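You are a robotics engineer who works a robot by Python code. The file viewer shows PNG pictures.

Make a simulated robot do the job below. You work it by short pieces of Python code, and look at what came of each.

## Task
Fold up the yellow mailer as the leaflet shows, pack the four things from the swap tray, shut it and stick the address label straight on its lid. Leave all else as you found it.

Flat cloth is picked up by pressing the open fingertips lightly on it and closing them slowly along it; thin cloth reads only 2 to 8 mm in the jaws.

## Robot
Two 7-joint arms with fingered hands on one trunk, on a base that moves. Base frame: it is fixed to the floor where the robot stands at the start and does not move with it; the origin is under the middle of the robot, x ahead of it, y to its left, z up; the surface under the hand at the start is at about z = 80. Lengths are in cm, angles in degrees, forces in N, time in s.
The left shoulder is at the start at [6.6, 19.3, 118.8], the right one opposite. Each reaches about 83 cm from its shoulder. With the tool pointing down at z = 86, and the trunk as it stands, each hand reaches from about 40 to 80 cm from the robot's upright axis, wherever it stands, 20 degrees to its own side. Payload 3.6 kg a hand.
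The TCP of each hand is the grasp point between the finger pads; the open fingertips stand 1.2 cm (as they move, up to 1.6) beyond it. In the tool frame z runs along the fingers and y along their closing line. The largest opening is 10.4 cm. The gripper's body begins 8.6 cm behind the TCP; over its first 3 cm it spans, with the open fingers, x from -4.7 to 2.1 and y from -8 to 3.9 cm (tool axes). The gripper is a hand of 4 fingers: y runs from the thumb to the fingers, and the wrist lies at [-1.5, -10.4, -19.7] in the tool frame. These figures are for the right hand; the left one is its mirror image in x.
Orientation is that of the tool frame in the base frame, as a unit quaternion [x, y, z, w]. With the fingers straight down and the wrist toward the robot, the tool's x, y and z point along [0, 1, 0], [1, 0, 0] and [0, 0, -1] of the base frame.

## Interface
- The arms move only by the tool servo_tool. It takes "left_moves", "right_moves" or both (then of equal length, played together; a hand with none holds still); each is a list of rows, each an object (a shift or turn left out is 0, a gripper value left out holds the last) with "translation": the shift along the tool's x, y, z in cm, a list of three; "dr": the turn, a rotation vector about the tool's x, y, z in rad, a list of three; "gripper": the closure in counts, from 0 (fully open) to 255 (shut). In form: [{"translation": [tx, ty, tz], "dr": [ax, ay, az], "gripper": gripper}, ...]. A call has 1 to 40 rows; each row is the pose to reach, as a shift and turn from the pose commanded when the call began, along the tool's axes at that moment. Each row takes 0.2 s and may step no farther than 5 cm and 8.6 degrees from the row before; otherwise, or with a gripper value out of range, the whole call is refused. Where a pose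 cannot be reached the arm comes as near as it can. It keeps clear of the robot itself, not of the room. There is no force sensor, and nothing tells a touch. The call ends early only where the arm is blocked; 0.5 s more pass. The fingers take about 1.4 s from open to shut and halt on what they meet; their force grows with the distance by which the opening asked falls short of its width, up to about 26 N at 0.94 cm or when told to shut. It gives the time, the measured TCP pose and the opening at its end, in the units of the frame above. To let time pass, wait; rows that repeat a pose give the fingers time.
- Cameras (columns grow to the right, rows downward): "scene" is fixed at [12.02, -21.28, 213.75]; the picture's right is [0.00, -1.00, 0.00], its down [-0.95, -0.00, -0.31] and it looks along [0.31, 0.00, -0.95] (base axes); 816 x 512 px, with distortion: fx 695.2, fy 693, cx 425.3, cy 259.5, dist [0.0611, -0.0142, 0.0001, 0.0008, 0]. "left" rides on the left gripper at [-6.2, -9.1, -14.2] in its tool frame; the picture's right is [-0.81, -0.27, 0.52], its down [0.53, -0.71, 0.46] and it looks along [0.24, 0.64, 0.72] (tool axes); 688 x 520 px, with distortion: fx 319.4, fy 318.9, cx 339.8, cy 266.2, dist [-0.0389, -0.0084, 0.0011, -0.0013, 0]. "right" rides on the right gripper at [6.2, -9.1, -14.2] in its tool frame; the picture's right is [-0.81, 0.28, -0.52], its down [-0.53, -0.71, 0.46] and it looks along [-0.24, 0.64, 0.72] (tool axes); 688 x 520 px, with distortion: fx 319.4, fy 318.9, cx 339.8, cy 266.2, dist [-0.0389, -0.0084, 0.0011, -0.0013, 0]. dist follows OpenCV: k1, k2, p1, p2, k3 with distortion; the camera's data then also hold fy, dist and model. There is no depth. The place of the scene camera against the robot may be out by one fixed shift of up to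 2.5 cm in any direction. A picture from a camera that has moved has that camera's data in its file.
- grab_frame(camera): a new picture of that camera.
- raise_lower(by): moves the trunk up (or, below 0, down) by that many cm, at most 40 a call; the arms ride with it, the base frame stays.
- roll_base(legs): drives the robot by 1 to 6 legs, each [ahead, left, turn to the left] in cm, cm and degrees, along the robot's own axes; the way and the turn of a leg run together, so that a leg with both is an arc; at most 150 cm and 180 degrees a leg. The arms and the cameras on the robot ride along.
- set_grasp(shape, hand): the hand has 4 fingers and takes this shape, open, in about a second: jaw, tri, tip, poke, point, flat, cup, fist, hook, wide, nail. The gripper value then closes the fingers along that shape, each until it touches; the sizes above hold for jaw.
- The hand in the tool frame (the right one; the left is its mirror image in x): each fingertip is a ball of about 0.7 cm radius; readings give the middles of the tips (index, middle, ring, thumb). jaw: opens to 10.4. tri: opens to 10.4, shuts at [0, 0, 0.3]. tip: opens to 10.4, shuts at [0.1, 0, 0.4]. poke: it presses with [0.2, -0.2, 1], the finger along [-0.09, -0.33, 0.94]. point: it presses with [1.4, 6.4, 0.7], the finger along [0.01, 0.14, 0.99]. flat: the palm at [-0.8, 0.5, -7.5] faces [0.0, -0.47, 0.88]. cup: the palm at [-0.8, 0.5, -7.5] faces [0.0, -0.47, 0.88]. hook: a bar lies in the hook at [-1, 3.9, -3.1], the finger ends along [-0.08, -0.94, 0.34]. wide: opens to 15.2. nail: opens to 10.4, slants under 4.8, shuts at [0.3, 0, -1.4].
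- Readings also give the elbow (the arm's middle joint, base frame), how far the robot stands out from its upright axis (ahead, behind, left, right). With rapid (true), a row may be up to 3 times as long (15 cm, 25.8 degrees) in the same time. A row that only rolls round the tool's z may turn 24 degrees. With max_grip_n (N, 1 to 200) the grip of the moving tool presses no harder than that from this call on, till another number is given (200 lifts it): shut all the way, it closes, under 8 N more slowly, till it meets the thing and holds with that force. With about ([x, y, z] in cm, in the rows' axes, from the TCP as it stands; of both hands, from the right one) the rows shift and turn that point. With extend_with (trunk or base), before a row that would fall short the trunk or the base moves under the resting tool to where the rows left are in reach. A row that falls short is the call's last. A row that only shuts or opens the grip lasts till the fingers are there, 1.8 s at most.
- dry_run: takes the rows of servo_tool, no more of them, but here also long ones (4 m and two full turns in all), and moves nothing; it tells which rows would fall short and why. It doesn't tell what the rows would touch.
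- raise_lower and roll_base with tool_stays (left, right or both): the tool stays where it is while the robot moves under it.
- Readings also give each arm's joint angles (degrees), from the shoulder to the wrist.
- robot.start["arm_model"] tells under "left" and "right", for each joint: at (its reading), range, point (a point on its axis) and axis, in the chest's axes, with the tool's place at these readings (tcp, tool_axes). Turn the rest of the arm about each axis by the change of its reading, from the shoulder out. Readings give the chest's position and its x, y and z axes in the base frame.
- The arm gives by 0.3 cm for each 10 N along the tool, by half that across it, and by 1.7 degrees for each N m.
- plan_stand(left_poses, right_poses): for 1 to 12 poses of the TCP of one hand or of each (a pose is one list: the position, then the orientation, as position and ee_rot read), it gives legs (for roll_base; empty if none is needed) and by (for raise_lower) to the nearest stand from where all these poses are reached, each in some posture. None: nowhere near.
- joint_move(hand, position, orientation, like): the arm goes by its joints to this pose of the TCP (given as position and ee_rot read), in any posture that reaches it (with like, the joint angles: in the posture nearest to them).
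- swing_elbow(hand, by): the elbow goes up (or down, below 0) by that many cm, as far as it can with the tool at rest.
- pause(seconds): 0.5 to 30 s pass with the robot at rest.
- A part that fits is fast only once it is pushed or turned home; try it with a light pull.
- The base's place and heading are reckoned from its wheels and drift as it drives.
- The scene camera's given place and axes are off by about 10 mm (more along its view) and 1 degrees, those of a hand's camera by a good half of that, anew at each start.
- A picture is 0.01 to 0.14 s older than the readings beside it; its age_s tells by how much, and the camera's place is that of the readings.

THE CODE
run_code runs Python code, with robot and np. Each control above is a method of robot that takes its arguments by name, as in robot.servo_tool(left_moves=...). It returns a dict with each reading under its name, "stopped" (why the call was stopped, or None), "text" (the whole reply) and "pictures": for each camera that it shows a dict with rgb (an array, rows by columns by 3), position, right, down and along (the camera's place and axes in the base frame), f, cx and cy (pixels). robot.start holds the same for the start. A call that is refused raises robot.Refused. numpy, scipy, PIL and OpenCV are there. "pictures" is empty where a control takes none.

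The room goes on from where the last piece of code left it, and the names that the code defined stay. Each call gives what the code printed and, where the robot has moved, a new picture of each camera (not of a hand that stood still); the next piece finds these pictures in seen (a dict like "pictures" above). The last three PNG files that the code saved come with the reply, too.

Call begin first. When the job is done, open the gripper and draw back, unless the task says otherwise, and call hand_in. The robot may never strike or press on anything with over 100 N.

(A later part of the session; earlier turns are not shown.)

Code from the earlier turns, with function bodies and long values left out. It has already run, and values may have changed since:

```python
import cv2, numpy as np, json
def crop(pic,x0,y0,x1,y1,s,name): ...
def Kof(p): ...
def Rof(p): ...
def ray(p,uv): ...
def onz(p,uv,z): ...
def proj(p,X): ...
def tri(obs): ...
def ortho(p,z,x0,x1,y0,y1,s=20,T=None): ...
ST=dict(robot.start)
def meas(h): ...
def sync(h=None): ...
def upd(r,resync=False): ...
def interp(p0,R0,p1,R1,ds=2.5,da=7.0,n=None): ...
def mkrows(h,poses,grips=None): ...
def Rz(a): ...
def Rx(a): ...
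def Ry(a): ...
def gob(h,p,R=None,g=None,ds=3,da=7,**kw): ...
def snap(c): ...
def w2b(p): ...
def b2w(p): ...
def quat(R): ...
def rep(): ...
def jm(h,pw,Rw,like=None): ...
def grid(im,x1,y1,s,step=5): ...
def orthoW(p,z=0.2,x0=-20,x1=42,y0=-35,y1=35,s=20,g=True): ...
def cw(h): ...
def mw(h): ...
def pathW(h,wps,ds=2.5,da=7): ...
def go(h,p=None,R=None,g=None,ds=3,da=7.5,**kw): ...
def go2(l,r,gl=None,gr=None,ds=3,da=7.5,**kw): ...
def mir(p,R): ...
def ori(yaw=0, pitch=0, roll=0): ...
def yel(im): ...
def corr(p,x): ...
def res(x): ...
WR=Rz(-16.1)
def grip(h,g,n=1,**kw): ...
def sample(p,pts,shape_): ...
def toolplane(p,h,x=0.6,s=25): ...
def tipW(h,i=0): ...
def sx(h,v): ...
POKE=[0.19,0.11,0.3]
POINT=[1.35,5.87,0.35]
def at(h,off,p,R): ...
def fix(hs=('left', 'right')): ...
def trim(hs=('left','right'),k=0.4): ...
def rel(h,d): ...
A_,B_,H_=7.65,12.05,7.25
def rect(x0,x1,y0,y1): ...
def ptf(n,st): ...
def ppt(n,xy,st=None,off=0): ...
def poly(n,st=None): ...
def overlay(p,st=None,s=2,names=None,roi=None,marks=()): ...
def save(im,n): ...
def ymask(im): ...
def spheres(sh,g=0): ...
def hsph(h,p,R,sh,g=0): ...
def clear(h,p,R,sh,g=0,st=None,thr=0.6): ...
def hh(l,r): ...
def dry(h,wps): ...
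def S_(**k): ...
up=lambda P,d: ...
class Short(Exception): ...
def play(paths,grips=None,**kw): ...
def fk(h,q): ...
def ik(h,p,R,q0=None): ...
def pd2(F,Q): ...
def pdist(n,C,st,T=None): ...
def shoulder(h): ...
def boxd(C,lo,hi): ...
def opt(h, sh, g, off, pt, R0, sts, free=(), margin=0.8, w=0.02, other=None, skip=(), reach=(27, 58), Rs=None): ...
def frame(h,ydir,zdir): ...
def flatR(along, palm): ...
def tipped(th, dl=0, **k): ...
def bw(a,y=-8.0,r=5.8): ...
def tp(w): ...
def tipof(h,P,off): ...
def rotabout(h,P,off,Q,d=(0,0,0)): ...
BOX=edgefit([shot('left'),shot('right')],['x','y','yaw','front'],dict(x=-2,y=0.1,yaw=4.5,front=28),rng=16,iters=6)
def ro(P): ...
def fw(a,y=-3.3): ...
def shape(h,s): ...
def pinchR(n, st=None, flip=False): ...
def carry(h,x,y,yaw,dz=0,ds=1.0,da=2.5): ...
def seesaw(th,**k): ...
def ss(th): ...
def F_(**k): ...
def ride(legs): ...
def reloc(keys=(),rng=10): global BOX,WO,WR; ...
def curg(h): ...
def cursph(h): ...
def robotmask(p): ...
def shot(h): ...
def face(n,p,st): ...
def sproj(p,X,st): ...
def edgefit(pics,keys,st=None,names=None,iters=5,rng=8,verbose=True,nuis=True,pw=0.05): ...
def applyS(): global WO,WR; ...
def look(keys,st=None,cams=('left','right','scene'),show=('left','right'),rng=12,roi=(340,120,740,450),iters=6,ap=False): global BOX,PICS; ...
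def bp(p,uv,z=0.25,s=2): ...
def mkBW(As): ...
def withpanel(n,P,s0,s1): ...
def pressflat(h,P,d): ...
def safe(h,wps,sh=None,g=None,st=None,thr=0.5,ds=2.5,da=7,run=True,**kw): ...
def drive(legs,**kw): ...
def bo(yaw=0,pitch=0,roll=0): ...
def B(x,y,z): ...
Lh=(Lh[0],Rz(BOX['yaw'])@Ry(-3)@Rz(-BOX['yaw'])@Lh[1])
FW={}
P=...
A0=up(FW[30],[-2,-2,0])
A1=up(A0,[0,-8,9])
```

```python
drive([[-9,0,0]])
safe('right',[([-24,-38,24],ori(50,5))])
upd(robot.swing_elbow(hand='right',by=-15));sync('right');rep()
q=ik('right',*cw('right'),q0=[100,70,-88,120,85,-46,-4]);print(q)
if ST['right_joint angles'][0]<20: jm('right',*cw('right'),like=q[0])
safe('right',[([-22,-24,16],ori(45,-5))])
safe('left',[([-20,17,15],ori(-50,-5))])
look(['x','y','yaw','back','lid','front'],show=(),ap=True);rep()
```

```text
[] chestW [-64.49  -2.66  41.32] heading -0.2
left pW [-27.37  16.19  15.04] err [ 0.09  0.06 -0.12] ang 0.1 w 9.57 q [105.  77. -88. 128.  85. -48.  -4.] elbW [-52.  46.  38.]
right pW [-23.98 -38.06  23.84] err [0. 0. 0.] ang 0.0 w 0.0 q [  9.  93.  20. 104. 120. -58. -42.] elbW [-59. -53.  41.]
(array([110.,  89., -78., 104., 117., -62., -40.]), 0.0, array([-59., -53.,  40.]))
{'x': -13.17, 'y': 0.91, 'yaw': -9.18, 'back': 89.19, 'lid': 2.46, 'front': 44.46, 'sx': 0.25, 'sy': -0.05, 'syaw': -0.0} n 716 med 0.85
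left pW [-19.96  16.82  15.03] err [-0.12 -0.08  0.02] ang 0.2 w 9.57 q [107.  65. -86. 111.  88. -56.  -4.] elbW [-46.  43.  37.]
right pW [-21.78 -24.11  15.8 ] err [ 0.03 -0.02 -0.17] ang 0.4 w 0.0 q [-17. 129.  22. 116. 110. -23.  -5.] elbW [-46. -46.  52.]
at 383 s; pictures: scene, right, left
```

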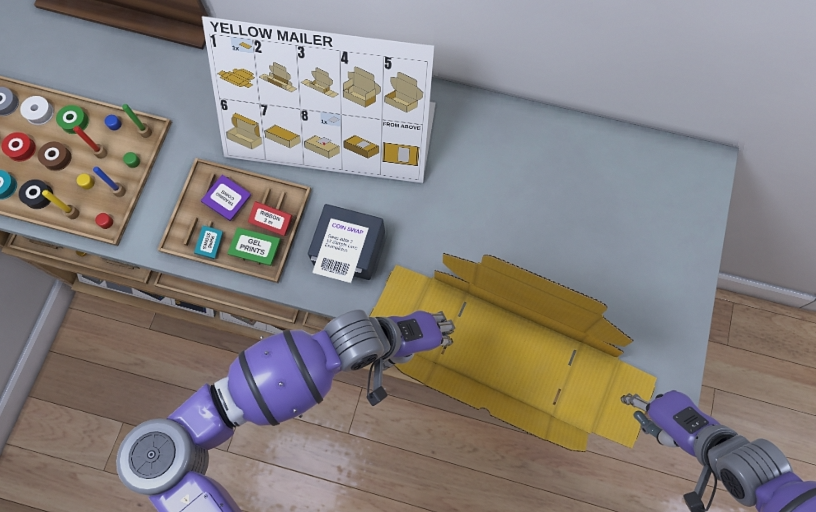

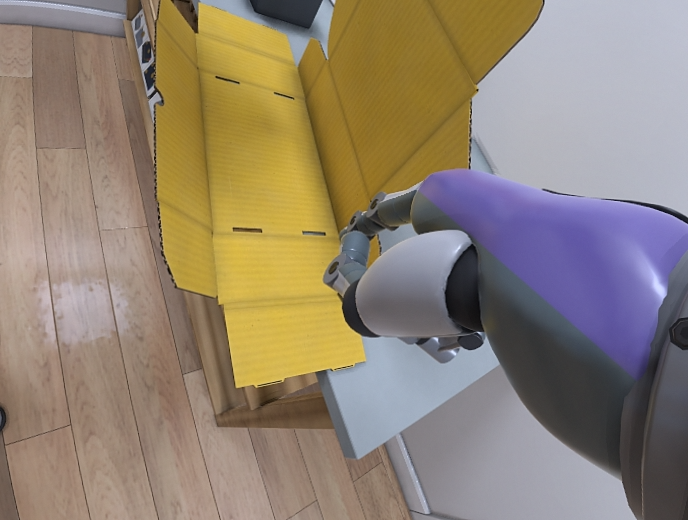

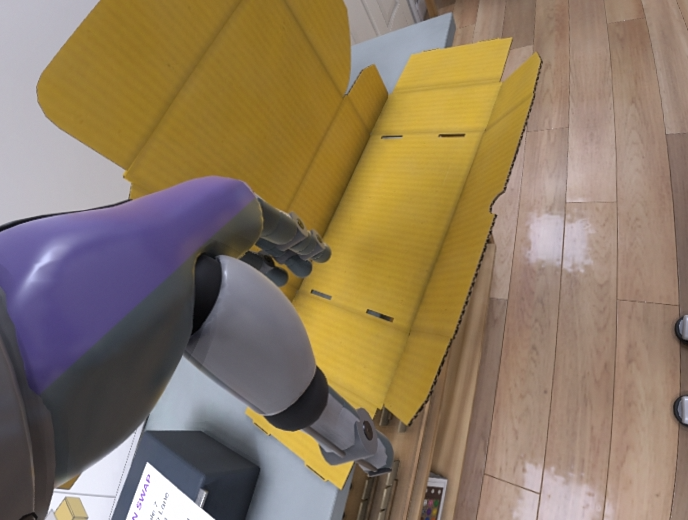

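```python
def elbow(h,by):
    upd(robot.swing_elbow(hand=h,by=by));sync(h);print(h,np.round(ST[h+'_joint angles']),b2w(ST[h+'_elbow']))
elbow('right',-25)
def mkFW():
  for a in (30,43,60,80,100,115,128):
    st=S_(front=a);pt=ppt('front',(-A_-5.9,-2.6),st,off=-0.95)
    FW[a]=P=opt('right','point',0,POINT,pt,bo(42,np.interp(a,[40,90,130],[66,52,38])),[S_(front=max(a,43))],free=('idxT',),margin=0.6,other=hsph('left',*Lh,'jaw',0))
Lh=(B(0.6,1.5,1.3),Rz(BOX['yaw'])@Ry(-3)@ori(-86,0,0));mkFW()
A0=up(FW[30],[-1.5,-1.5,0]);A1=up(A0,[0,-8,9])
safe('right',[A1,A0],run=False)
print(dry('right',[A1,A0]+list(FW.values())))
```

```text
right [-64. 111.  84. 116.  87. -53.   2.] [-48.39 -50.32  39.1 ]
UNSAFE right [(26, ['front:idxT 0.5']), (27, ['front:idxT 0.4'])] ... (27, ['front:idxT 0.4'])
Traceback (most recent call last):
  File "code61", line 11, in <module>
    safe('right',[A1,A0],run=False)
    ~~~~^^^^^^^^^^^^^^^^^^^^^^^^^^^
  File "code57", line 11, in safe
    if bad: print('UNSAFE',h,bad[:3],'...',bad[-1]);raise Short()
                                                    ^^^^^^^^^^^^^
Short
at 387 s; pictures: scene
```

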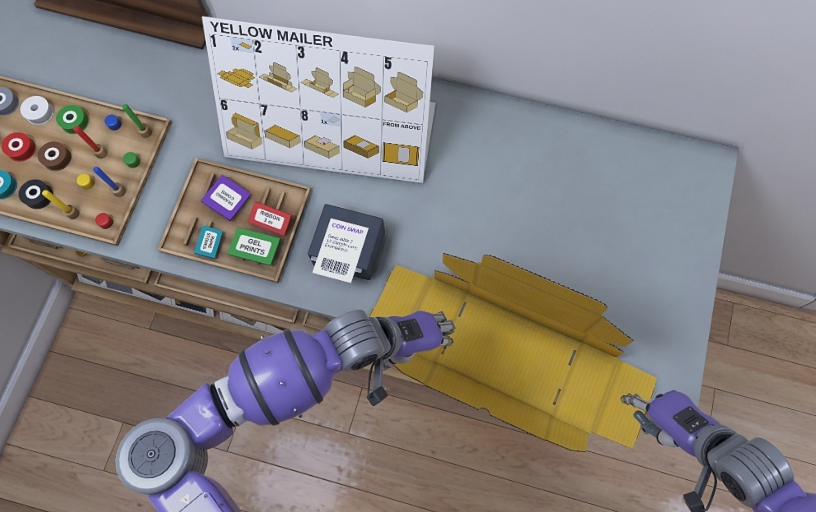

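```python
safe('right',[([-26,-30,18],ori(45,-5))])
q0=np.array(ST['right_joint angles']);q1=ik('right',*cw('right'),q0=[112,70,-92,116,87,-53,2])[0];print(q0,q1)
for t in np.linspace(0,1,7):
    p,R,e=fk('right',q0+(q1-q0)*t);print(p,clear('right',p,R,'point',0,thr=4))
r=jm('right',*cw('right'),like=q1);print(r['text'][:80]);rep()
```

```text
[-52.2  97.6  75.9 120.9  94.5 -55.5  -8.4] [114.  83. -90. 121.  93. -57.  -8.]
[-25.87 -30.06  18.14] []
[-26.4  -32.97  18.51] []
[-26.99 -34.61  18.38] []
[-27.24 -34.56  17.89] []
[-27.02 -33.15  17.44] []
[-26.53 -31.34  17.37] []
[-26.03 -30.31  17.73] []
time: 395.7
left_position: [33.18, -19.98, 95.02]
left_ee_rot: [0.977, 0.21, -0.
left pW [-19.96  16.81  15.05] err [-0.13 -0.09  0.04] ang 0.1 w 9.57 q [108.  65. -86. 111.  88. -56.  -4.] elbW [-46.  43.  37.]
right pW [-26.06 -29.9   17.98] err [0. 0. 0.] ang 0.0 w 0.0 q [-67.  97.  94. 121.  93. -58.  -8.] elbW [-55. -53.  39.]
at 396 s; pictures: scene, right
```

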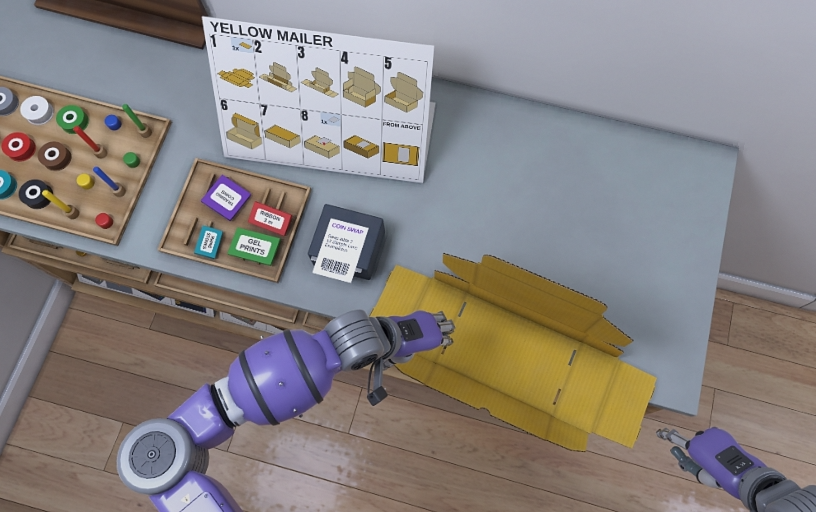

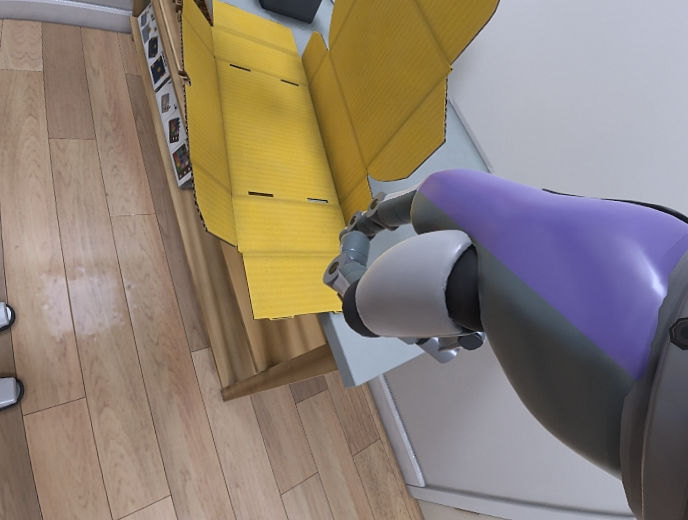

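```python
T=(np.array([-31,-16,14.]),ori(42,15))
q0=np.array(ST['right_joint angles']);q1=ik('right',*T,q0=[90,60,-85,120,70,-45,0]);print(q1);q1=q1[0]
for t in np.linspace(0,1,7):
    p,R,e=fk('right',q0+(q1-q0)*t);print(p,clear('right',p,R,'point',0,thr=4))
r=jm('right',*T,like=q1);print([l for l in r['text'].split('\n') if not l.startswith(('left_','right_'))]);rep()
```

```text
(array([ 82.,  79., -77., 141.,  46., -34.,  33.]), 1.89, array([-55., -52.,  35.]))
[-26.   -29.97  18.2 ] []
[-26.35 -32.03  16.94] []
[-26.9  -32.57  15.49] []
[-27.3  -30.77  14.05] []
[-27.57 -26.71  13.09] []
[-28.24 -21.37  12.92] []
[-29.84 -16.26  13.22] []
Traceback (most recent call last):
  File "code63", line 6, in <module>
    r=jm('right',*T,like=q1);print([l for l in r['text'].split('\n') if not l.startswith(('left_','right_'))]);rep()
  File "code6", line 30, in jm
    r=upd(robot.joint_move(hand=h,position=[float(x) for x in w2b(pw)],orientation=quat(WR@Rw),**kw));sync(h);return r
          ~~~~~~~~~~~~~~~~^^^^^^^^^^^^^^^^^^^^^^^^^^^^^^^^^^^^^^^^^^^^^^^^^^^^^^^^^^^^^^^^^^^^^^^^^^
Refused: it found no way there; nothing moved
at 398 s; pictures: scene
```

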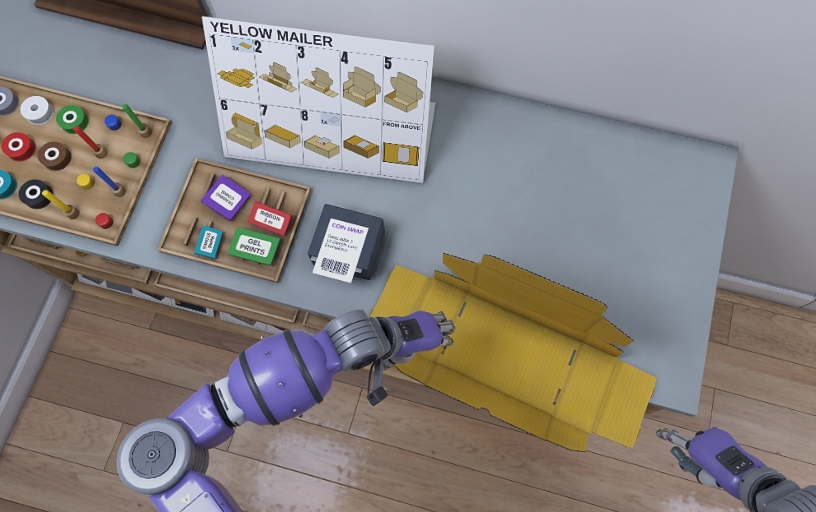

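```python
T=(np.array([-14,-42,14.]),ori(15,10))
q0=np.array(ST['right_joint angles']);q1=ik('right',*T,q0=[80,60,-80,100,70,-45,0]);print(q1);q1=q1[0]
for t in np.linspace(0,1,7):
    p,R,e=fk('right',q0+(q1-q0)*t);print(p,clear('right',p,R,'point',0,thr=4))
r=jm('right',*T,like=q1);print([l for l in r['text'].split('\n') if not l.startswith(('left_','right_'))]);rep()
```

```text
(array([ 87.,  80., -70.,  98.,  82., -35.,   3.]), 0.0, array([-55., -52.,  36.]))
[-26.   -29.97  18.2 ] []
[-24.17 -34.66  18.24] []
[-22.87 -38.79  17.75] []
[-21.54 -41.42  16.56] []
[-19.63 -42.24  15.05] []
[-17.02 -41.8   13.96] []
[-14.01 -41.37  13.9 ] []
['time: 405.4', 'trunk travel left (down, up): [-40.9, 12.7]', 'robot x, y, heading: [-19.03, -25.63, -16.0]', 'stands out: [61.6, 26.0, 53.1, 55.7]', 'chest position: [-14.09, -26.98, 118.51]', 'chest axes: [[0.853, -0.2421, -0.4623], [0.2731, 0.962, 0.0001], [0.4447, -0.1264, 0.8867]]']
left pW [-19.92  16.94  15.44] err [-0.08  0.04  0.43] ang 0.4 w 9.57 q [116.  66. -90. 113.  90. -56.  -4.] elbW [-46.  44.  37.]
right pW [-14.09 -42.11  14.34] err [0. 0. 0.] ang 0.0 w 0.0 q [-67.  98.  85.  99.  85. -34.   3.] elbW [-55. -52.  37.]
at 406 s; pictures: scene, right
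```

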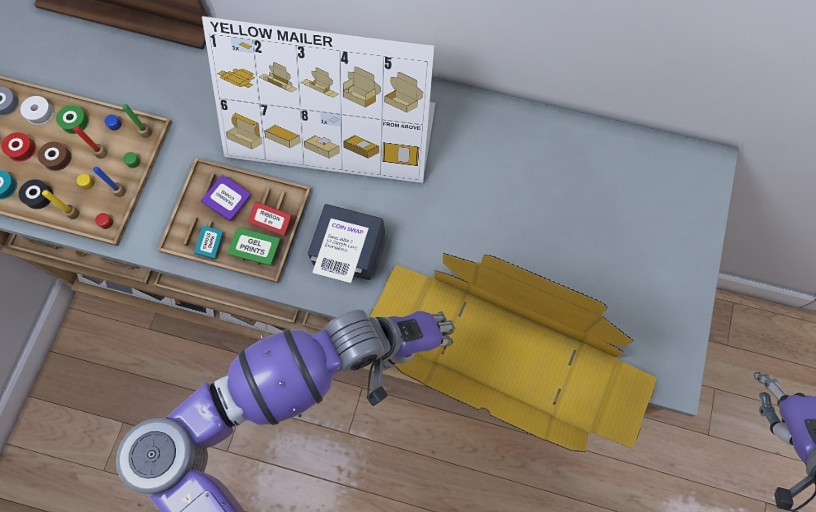

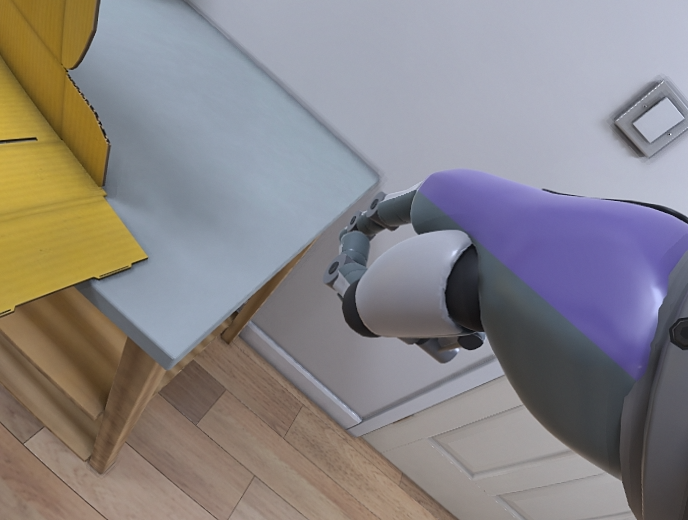

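```python
print(dry('right',[(np.array([-34,-48,6.]),ori(15,25))]))
go('right',[-34,-48,6.],ori(15,25));rep()
elbow('right',-15)
```

```text
['every row is in reach']
left pW [-19.95  16.9   15.04] err [-0.11  0.    0.03] ang 0.1 w 9.57 q [117.  66. -93. 112.  91. -55.  -4.] elbW [-46.  44.  37.]
right pW [-33.9  -47.57   5.78] err [ 0.1   0.43 -0.22] ang 0.6 w 0.0 q [-33.  48.  46. 112. 114. -28. -58.] elbW [-78. -46.  26.]
right [  3.  22.  54. 112.  82. -70. -51.] [-72.03 -35.72  11.39]
at 412 s; pictures: scene, right
```

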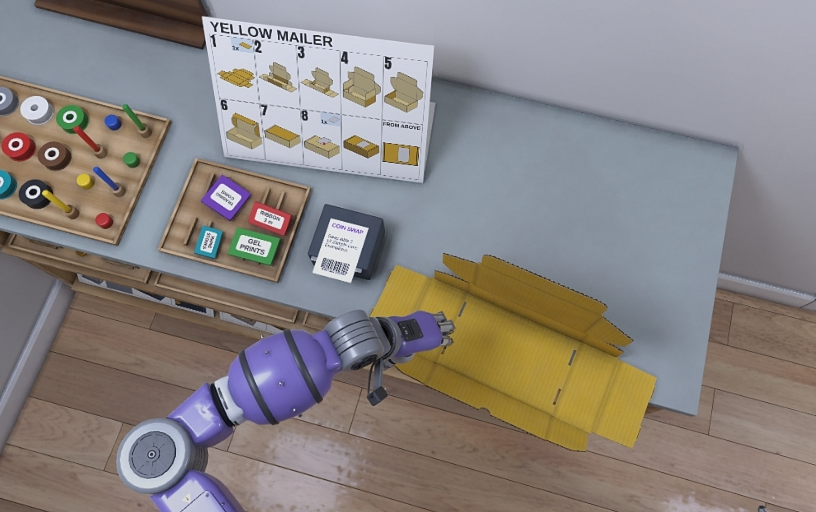

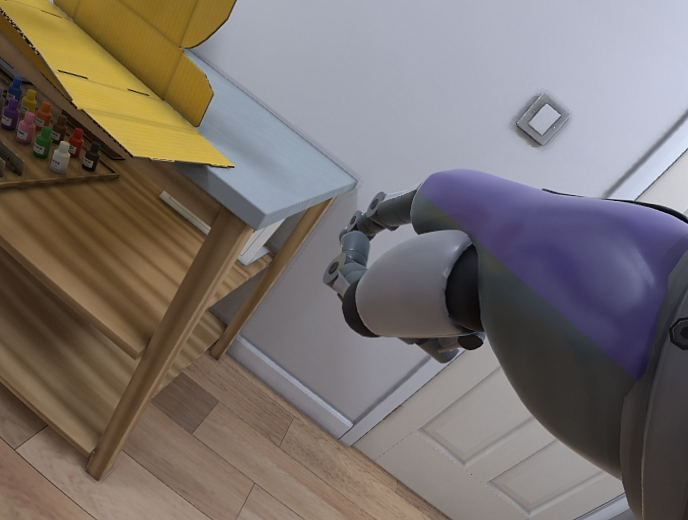

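```python
safe('left',[up(Lh,[-1,3,10]),up(Lh,[0,0,5]),up(Lh,[0,0,1])],g=0)
trim('left');go('left',*up(Lh,[0,0,-0.55]),ds=0.4);rep();print(ST['left_fingertips'])
A0=up(FW[30],[-2,-1.5,0])
W1=(np.array([-35,-28,1.]),ori(30,50))
safe('right',[W1,up(A0,[-1.5,-4,0]),A0]);rep()
print(dry('right',list(FW.values())))
look(['x','y','yaw','back','lid','front'],show=('left',))
```

```text
left pW [-12.03   2.16   1.37] err [ 0.06 -0.09  0.62] ang 0.9 w 9.51 q [ 97.  27. -85.  65. 110. -58. -71.] elbW [-34.  28.  28.]
right pW [-34.01 -47.72   5.95] err [-0.07 -0.01  0.2 ] ang 0.2 w 0.0 q [  3.  22.  54. 112.  82. -70. -51.] elbW [-72. -36.  11.]
[[-0.64, 5.84, 0.28], [1.1, 5.77, 0.47], [2.76, 6.05, 0.05], [-0.01, -6.04, 0.05]]
left pW [-12.04   2.08   1.37] err [ 0.05 -0.16  0.62] ang 1.0 w 9.14 q [ 97.  27. -85.  65. 110. -58. -71.] elbW [-34.  28.  27.]
right pW [-29.94  -3.98  -3.33] err [ 0.   -0.17 -0.23] ang 0.2 w 0.0 q [   1.   -1.   -7.   95.  137.  -43. -144.] elbW [-73. -21.   8.]
['every row is in reach']
{'x': -12.59, 'y': 1.03, 'yaw': -9.38, 'back': 93.41, 'lid': -3.2, 'front': 43.66, 'sx': -0.3, 'sy': -0.13, 'syaw': 0.22} n 410 med 0.61
at 425 s; pictures: scene, right, left, a.png
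```

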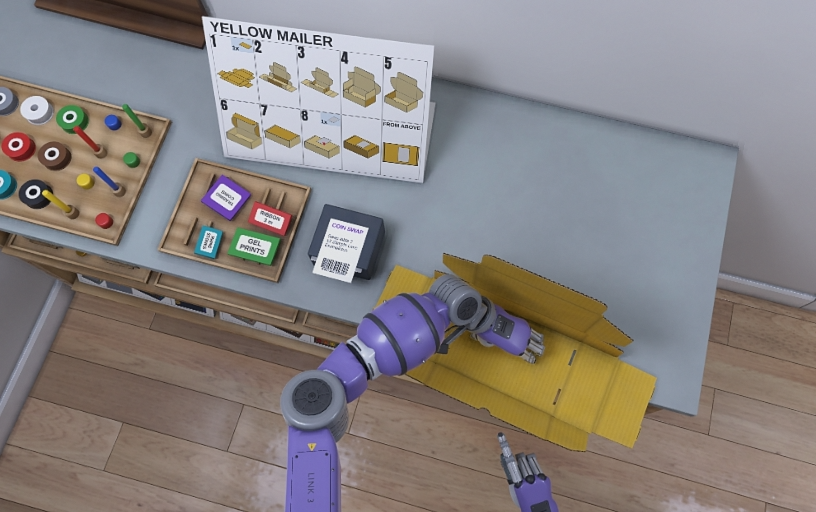

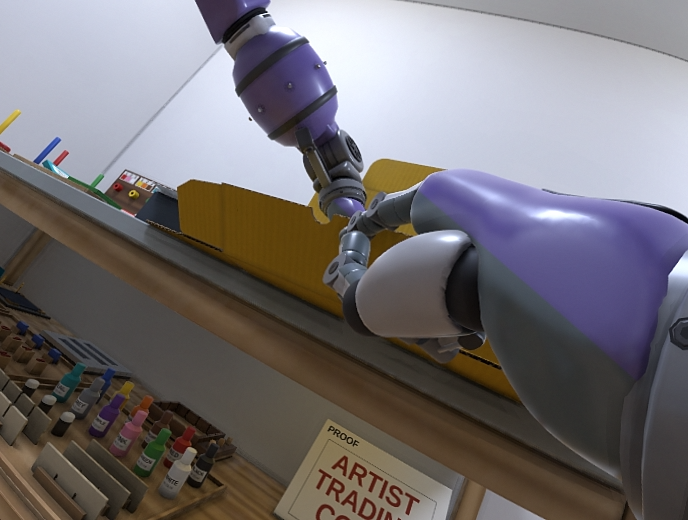

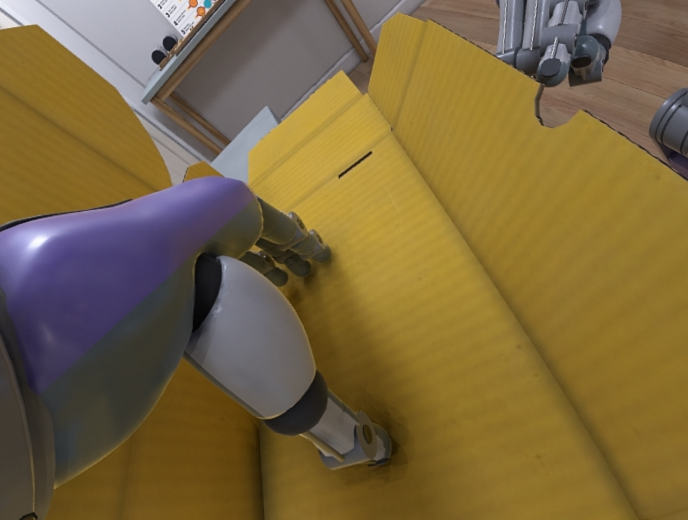

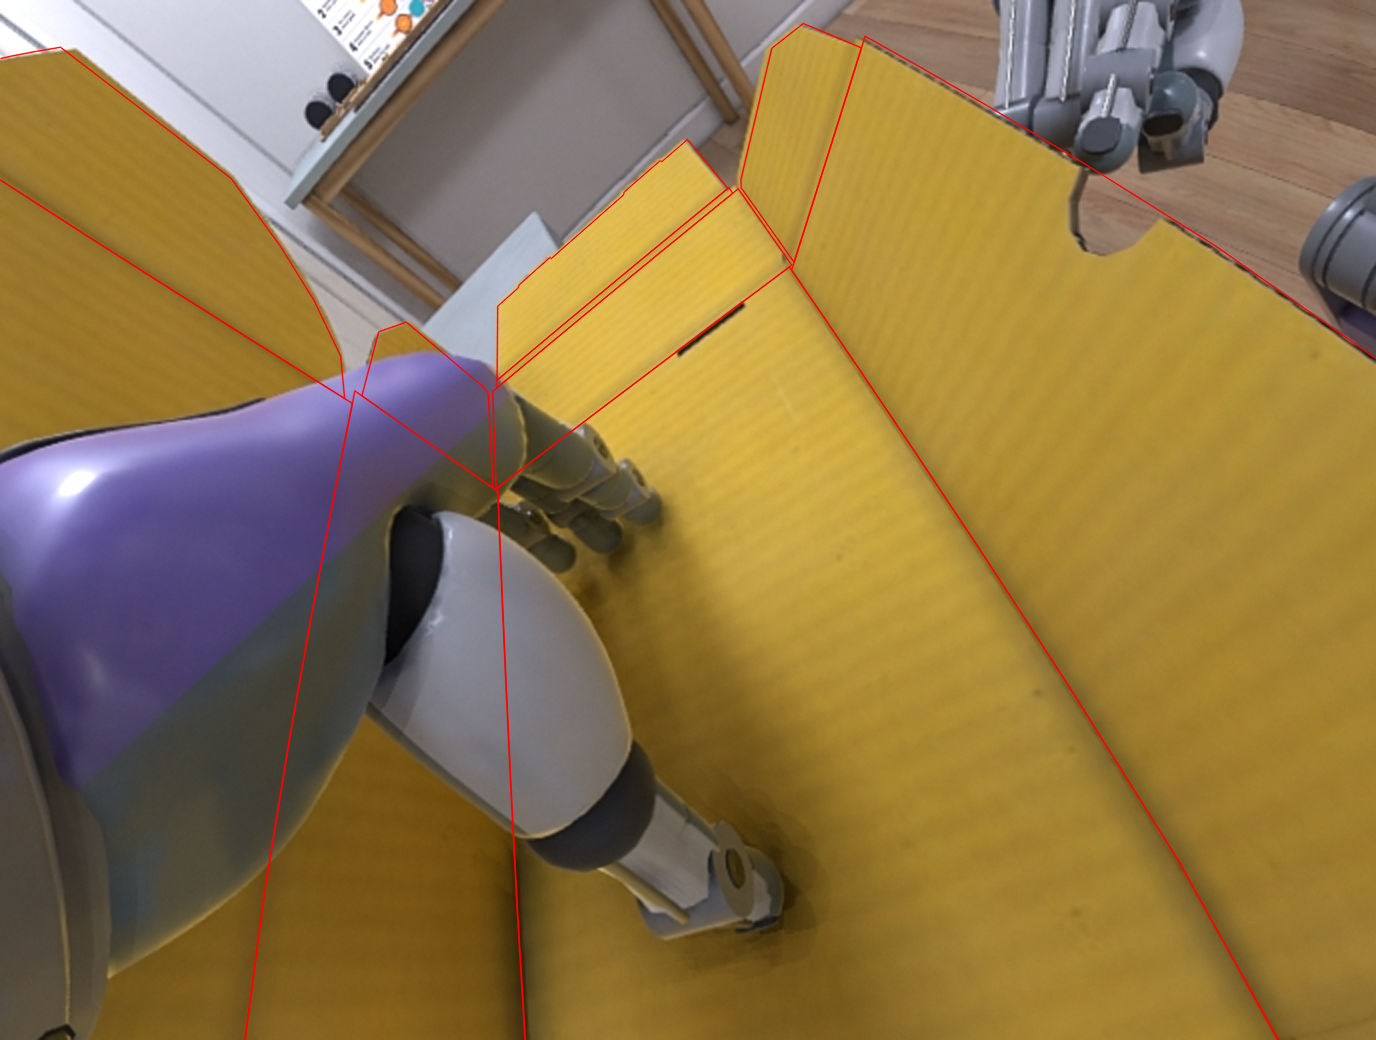

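```python
BOX.update(back=90,lid=2);mkFW()
play({'right':pathW('right',[FW[a] for a in (30,43,60,80,100,115,128)],ds=0.7,da=3.5)});rep();print(ST['right_fingertips'][0])
look(['x','y','yaw','front'],S_(front=122),show=('left',),rng=16)
play({'right':pathW('right',[FW[a] for a in (115,100,80,60)],ds=1,da=4)})
look(['x','y','yaw','front'],S_(front=BOX['front']-38),show=(),rng=16);save(overlay(PICS['left']),'b')
```

```text
left pW [-12.01   2.02   1.28] err [ 0.08 -0.23  0.53] ang 0.9 w 9.38 q [ 97.  27. -85.  65. 110. -58. -71.] elbW [-34.  28.  27.]
right pW [-21.42  -4.32   2.12] err [-0.39  0.16  0.13] ang 0.4 w 0.0 q [  39.   39.  -52.  117.  157.   28. -123.] elbW [-55. -40.  13.]
[1.28, 6.53, -0.17]
{'x': -12.5, 'y': 1.1, 'yaw': -9.59, 'front': 121.1, 'sx': -0.23, 'sy': -0.26, 'syaw': -0.05} n 503 med 1.62
{'x': -11.99, 'y': 1.47, 'yaw': -11.55, 'front': 79.8, 'sx': -0.82, 'sy': -0.15, 'syaw': 2.02} n 722 med 0.87
at 438 s; pictures: scene, right, a.png, b.png
```

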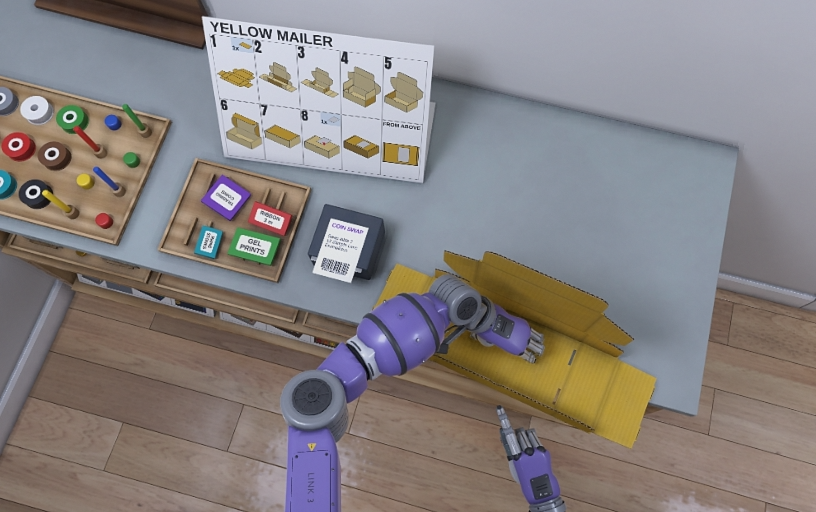

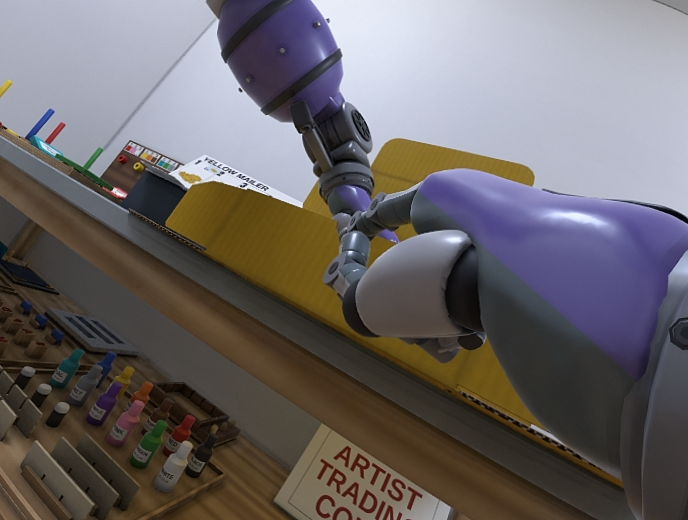

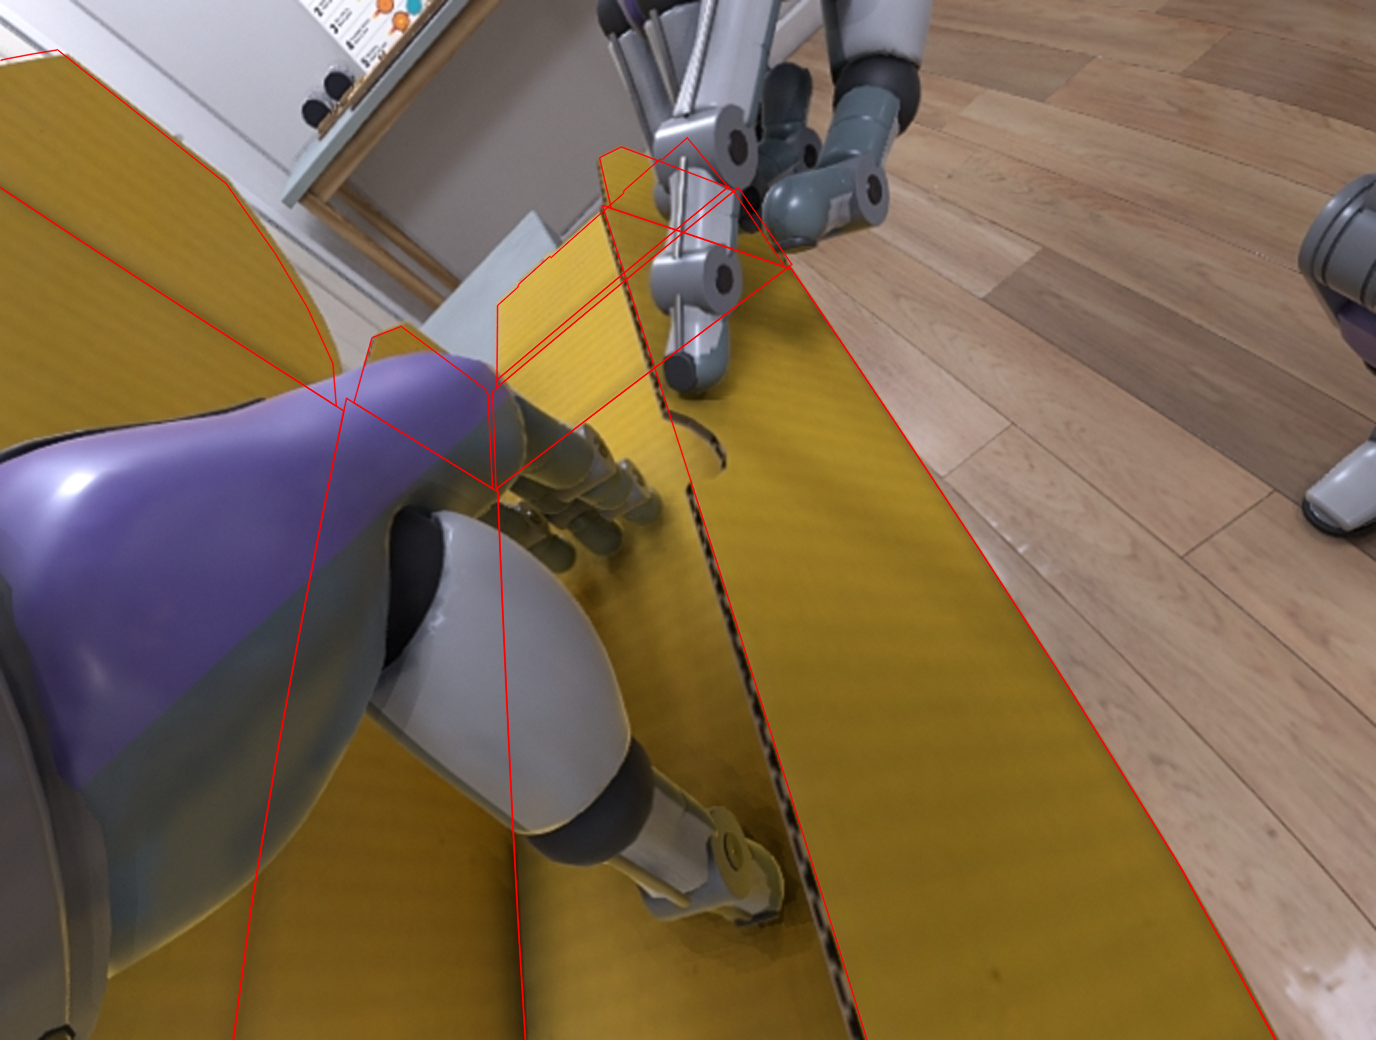

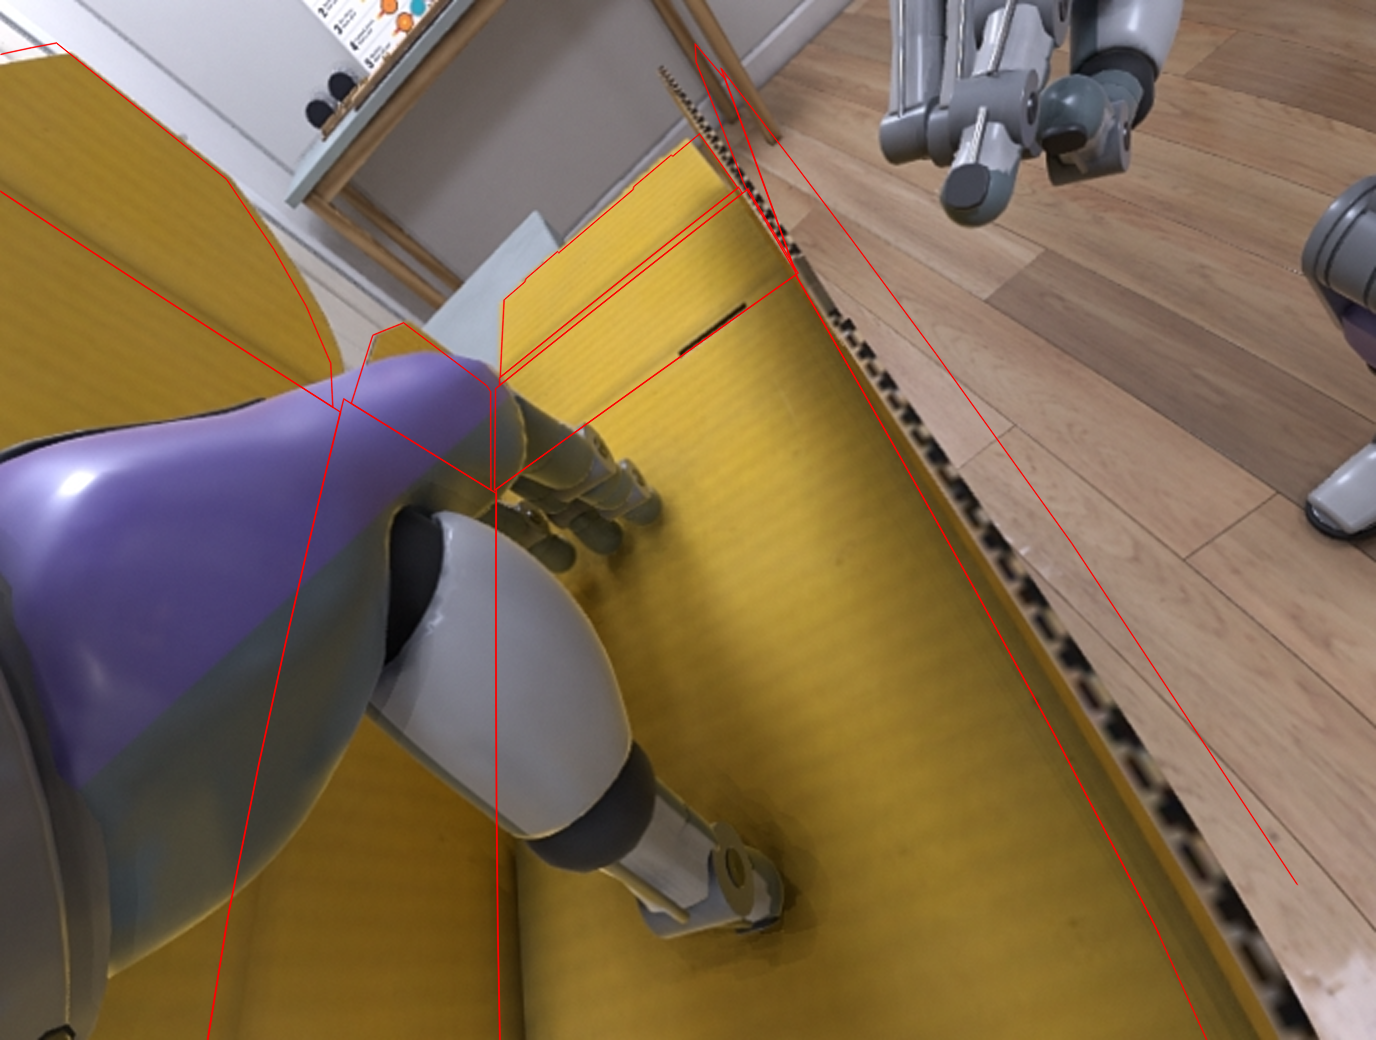

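```python
BOX.update(x=-12.5,y=1.08,yaw=-9.5,sx=-0.25,sy=-0.15,syaw=0.1,front=87,back=89,lid=1)
BOX=edgefit(list(PICS.values()),['front','back','lid'],nuis=False,rng=8)
save(overlay(PICS['left']),'a')
def earpose(h,n,a,st=None,r=5.7,zz=3.9,yaw=None,pitch=28,sh='point',other=None,margin=0.7,Rs=None,w=0.02):
    s=dict(st or BOX);s[n]=a;sy=1 if n[2]=='L' else -1;sxx=-1 if n[1]=='f' else 1
    pt=ppt(n,(sxx*(A_+zz),sy*(11.8+r)),s,off=-0.85);s2=dict(s);s2[n]=max(a,(st or BOX).get(n,0))
    return opt(h,sh,0,{'point':POINT,'poke':POKE}[sh],pt,bo(yaw,pitch),[s2],free=('idxT',),margin=margin,other=other,Rs=Rs,w=w),s2
EP={}
for a in (-15,0,25,50,75,100,112,124):
    P,s=earpose('right','efR',a,yaw=np.interp(a,[0,124],[25,95]),other=cursph('left'));EP[a]=P
    print(a,P[0],ik('right',*P)[:2],clear('right',*P,'point',0,s),hh((*mw('left'),'jaw',0),(*P,'point',0)),clear('left',*mw('left'),'jaw',0,s,thr=1)[1:])
print(dry('right',list(EP.values())))
```

```text
{'front': 90.07, 'back': 93.51, 'lid': -4.55} n 677 med 0.84
-15 [-29.92 -16.86   1.61] (array([ -1., -20.,  13., 136.,  35., -54., -50.]), 0.0) [] idx-idxT 14.6 ['table:thbT 0.2']
0 [-28.56 -17.51   1.6 ] (array([  2., -20.,  15., 135.,  35., -56., -50.]), 0.0) ['efR:idxT 0.0'] idx-idxT 14.1 ['table:thbT 0.2']
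25 [-25.27 -18.83   1.6 ] (array([ 12.,  -4.,  17., 126.,  48., -64., -49.]), 0.0) ['efR:idxT 0.0'] idx-idxT 12.7 ['table:thbT 0.2']
50 [-21.86 -18.85   1.6 ] (array([ 21.,  20.,   6., 113.,  66., -58., -48.]), 0.0) ['efR:idxT 0.0'] idx-idxT 10.7 ['table:thbT 0.2']
75 [-18.86 -17.68   1.6 ] (array([ 35.,  37., -13.,  99.,  88., -52., -58.]), 0.0) ['efR:idxT 0.0'] idx-idxT 8.4 ['table:thbT 0.2']
100 [-16.65 -15.6    1.6 ] (array([ 50.,  35., -22.,  83.,  99., -63., -71.]), 0.0) ['efR:idxT 0.0'] idx-idxT 6.0 ['table:thbT 0.2']
112 [-15.96 -14.4    1.6 ] (array([ 56.,  32., -25.,  76., 100., -70., -77.]), 0.0) ['efR:idxT 0.0'] idx-idxT 4.9 ['table:thbT 0.2']
124 [-15.52 -13.14   1.6 ] (array([ 62.,  28., -28.,  68., 101., -76., -82.]), 0.0) ['efR:idxT 0.0'] idx-idxT 4.0 ['table:thbT 0.2']
['every row is in reach']
at 440 s; pictures: scene, a.png
```

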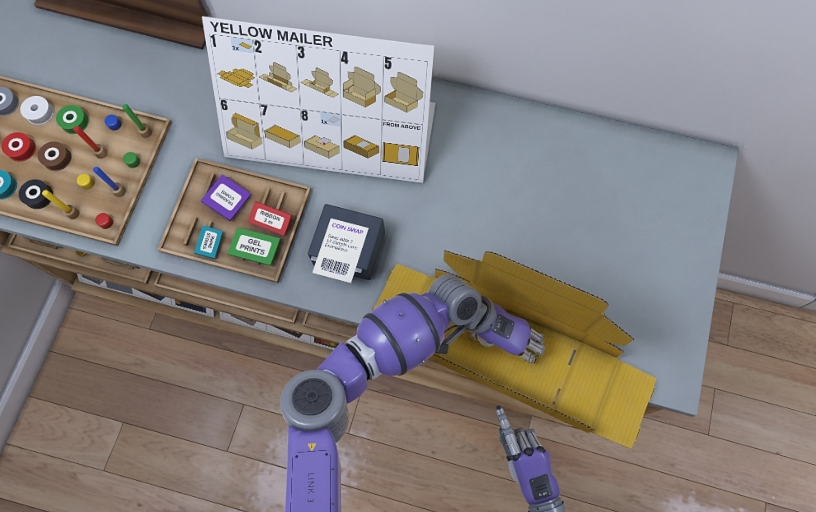

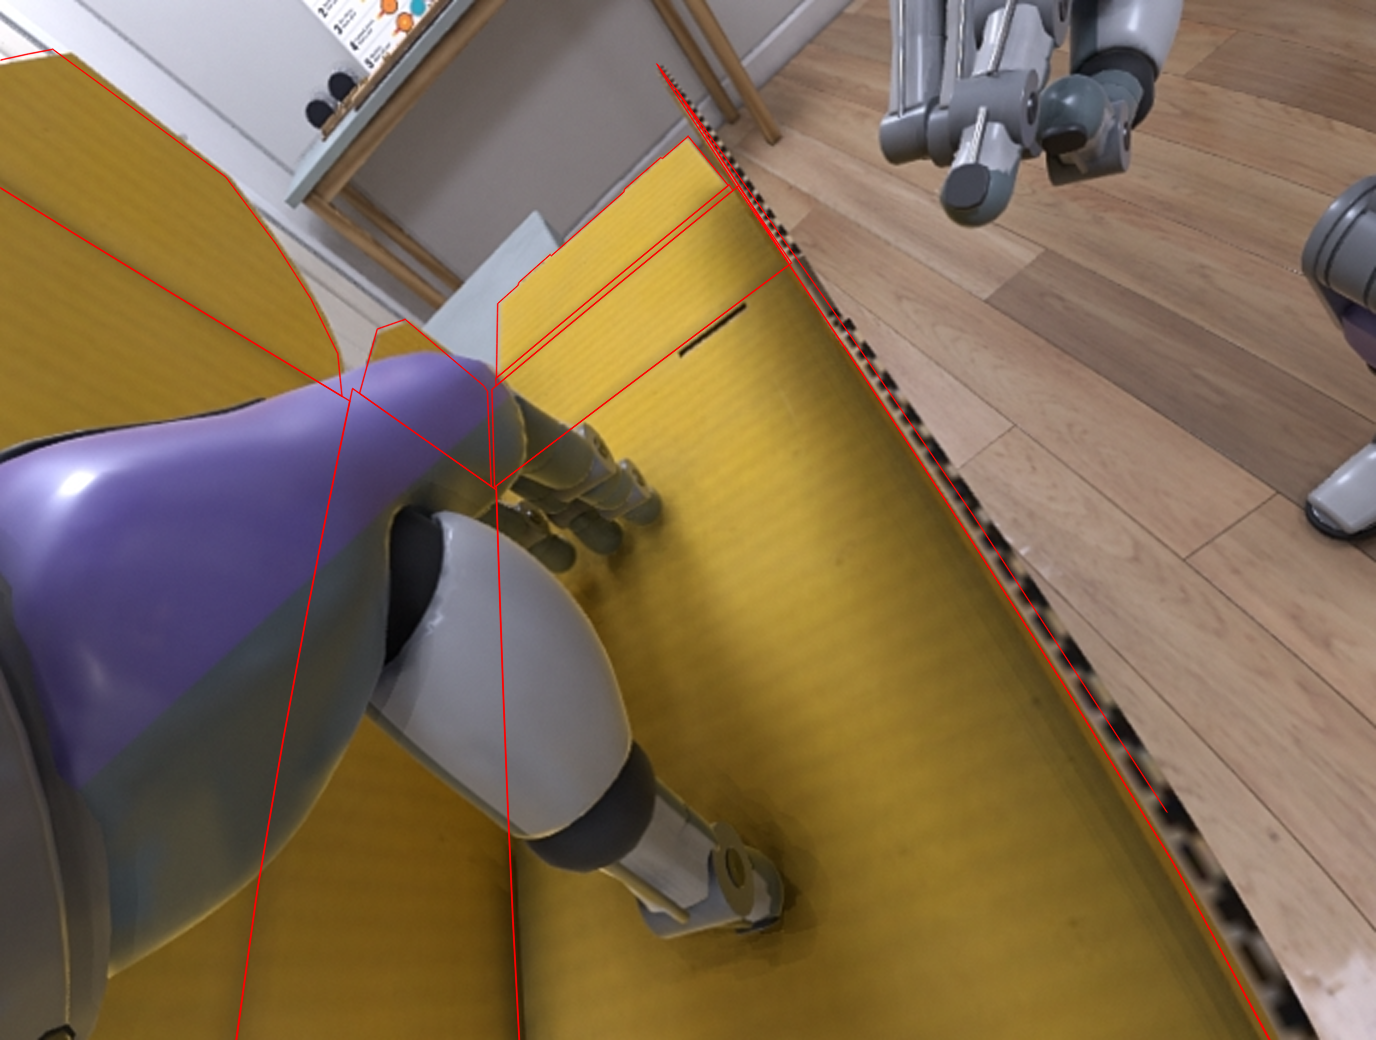

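```python
BOX.update(back=90,lid=0)
safe('right',[up(cw('right'),[-3,-2,0]),up(EP[-15],[-2,0,0]),EP[-15]],thr=0.3)
play({'right':pathW('right',[EP[a] for a in (0,25,50,75,100,112,124)],ds=0.8,da=5)});rep();print(ST['right_fingertips'][0])
def look2(keys,st=None,**k):
    look(keys,st,**k)
PICS={c:shot(c) for c in ('left','right','scene')}
BOX['efR']=120
save(overlay(PICS['left']),'a');save(overlay(PICS['scene'],s=4,roi=(420,260,700,470)),'b')
```

```text
left pW [-12.02   2.06   1.24] err [ 0.07 -0.19  0.49] ang 1.0 w 9.58 q [ 97.  27. -85.  65. 110. -58. -71.] elbW [-34.  28.  28.]
right pW [-15.64 -13.36   1.66] err [-0.11 -0.21  0.06] ang 0.4 w 0.0 q [ 82.  42. -75.  68. 141. -56. -96.] elbW [-41. -41.  24.]
[1.41, 6.26, -0.05]
at 451 s; pictures: scene, right, left, a.png, b.png
```

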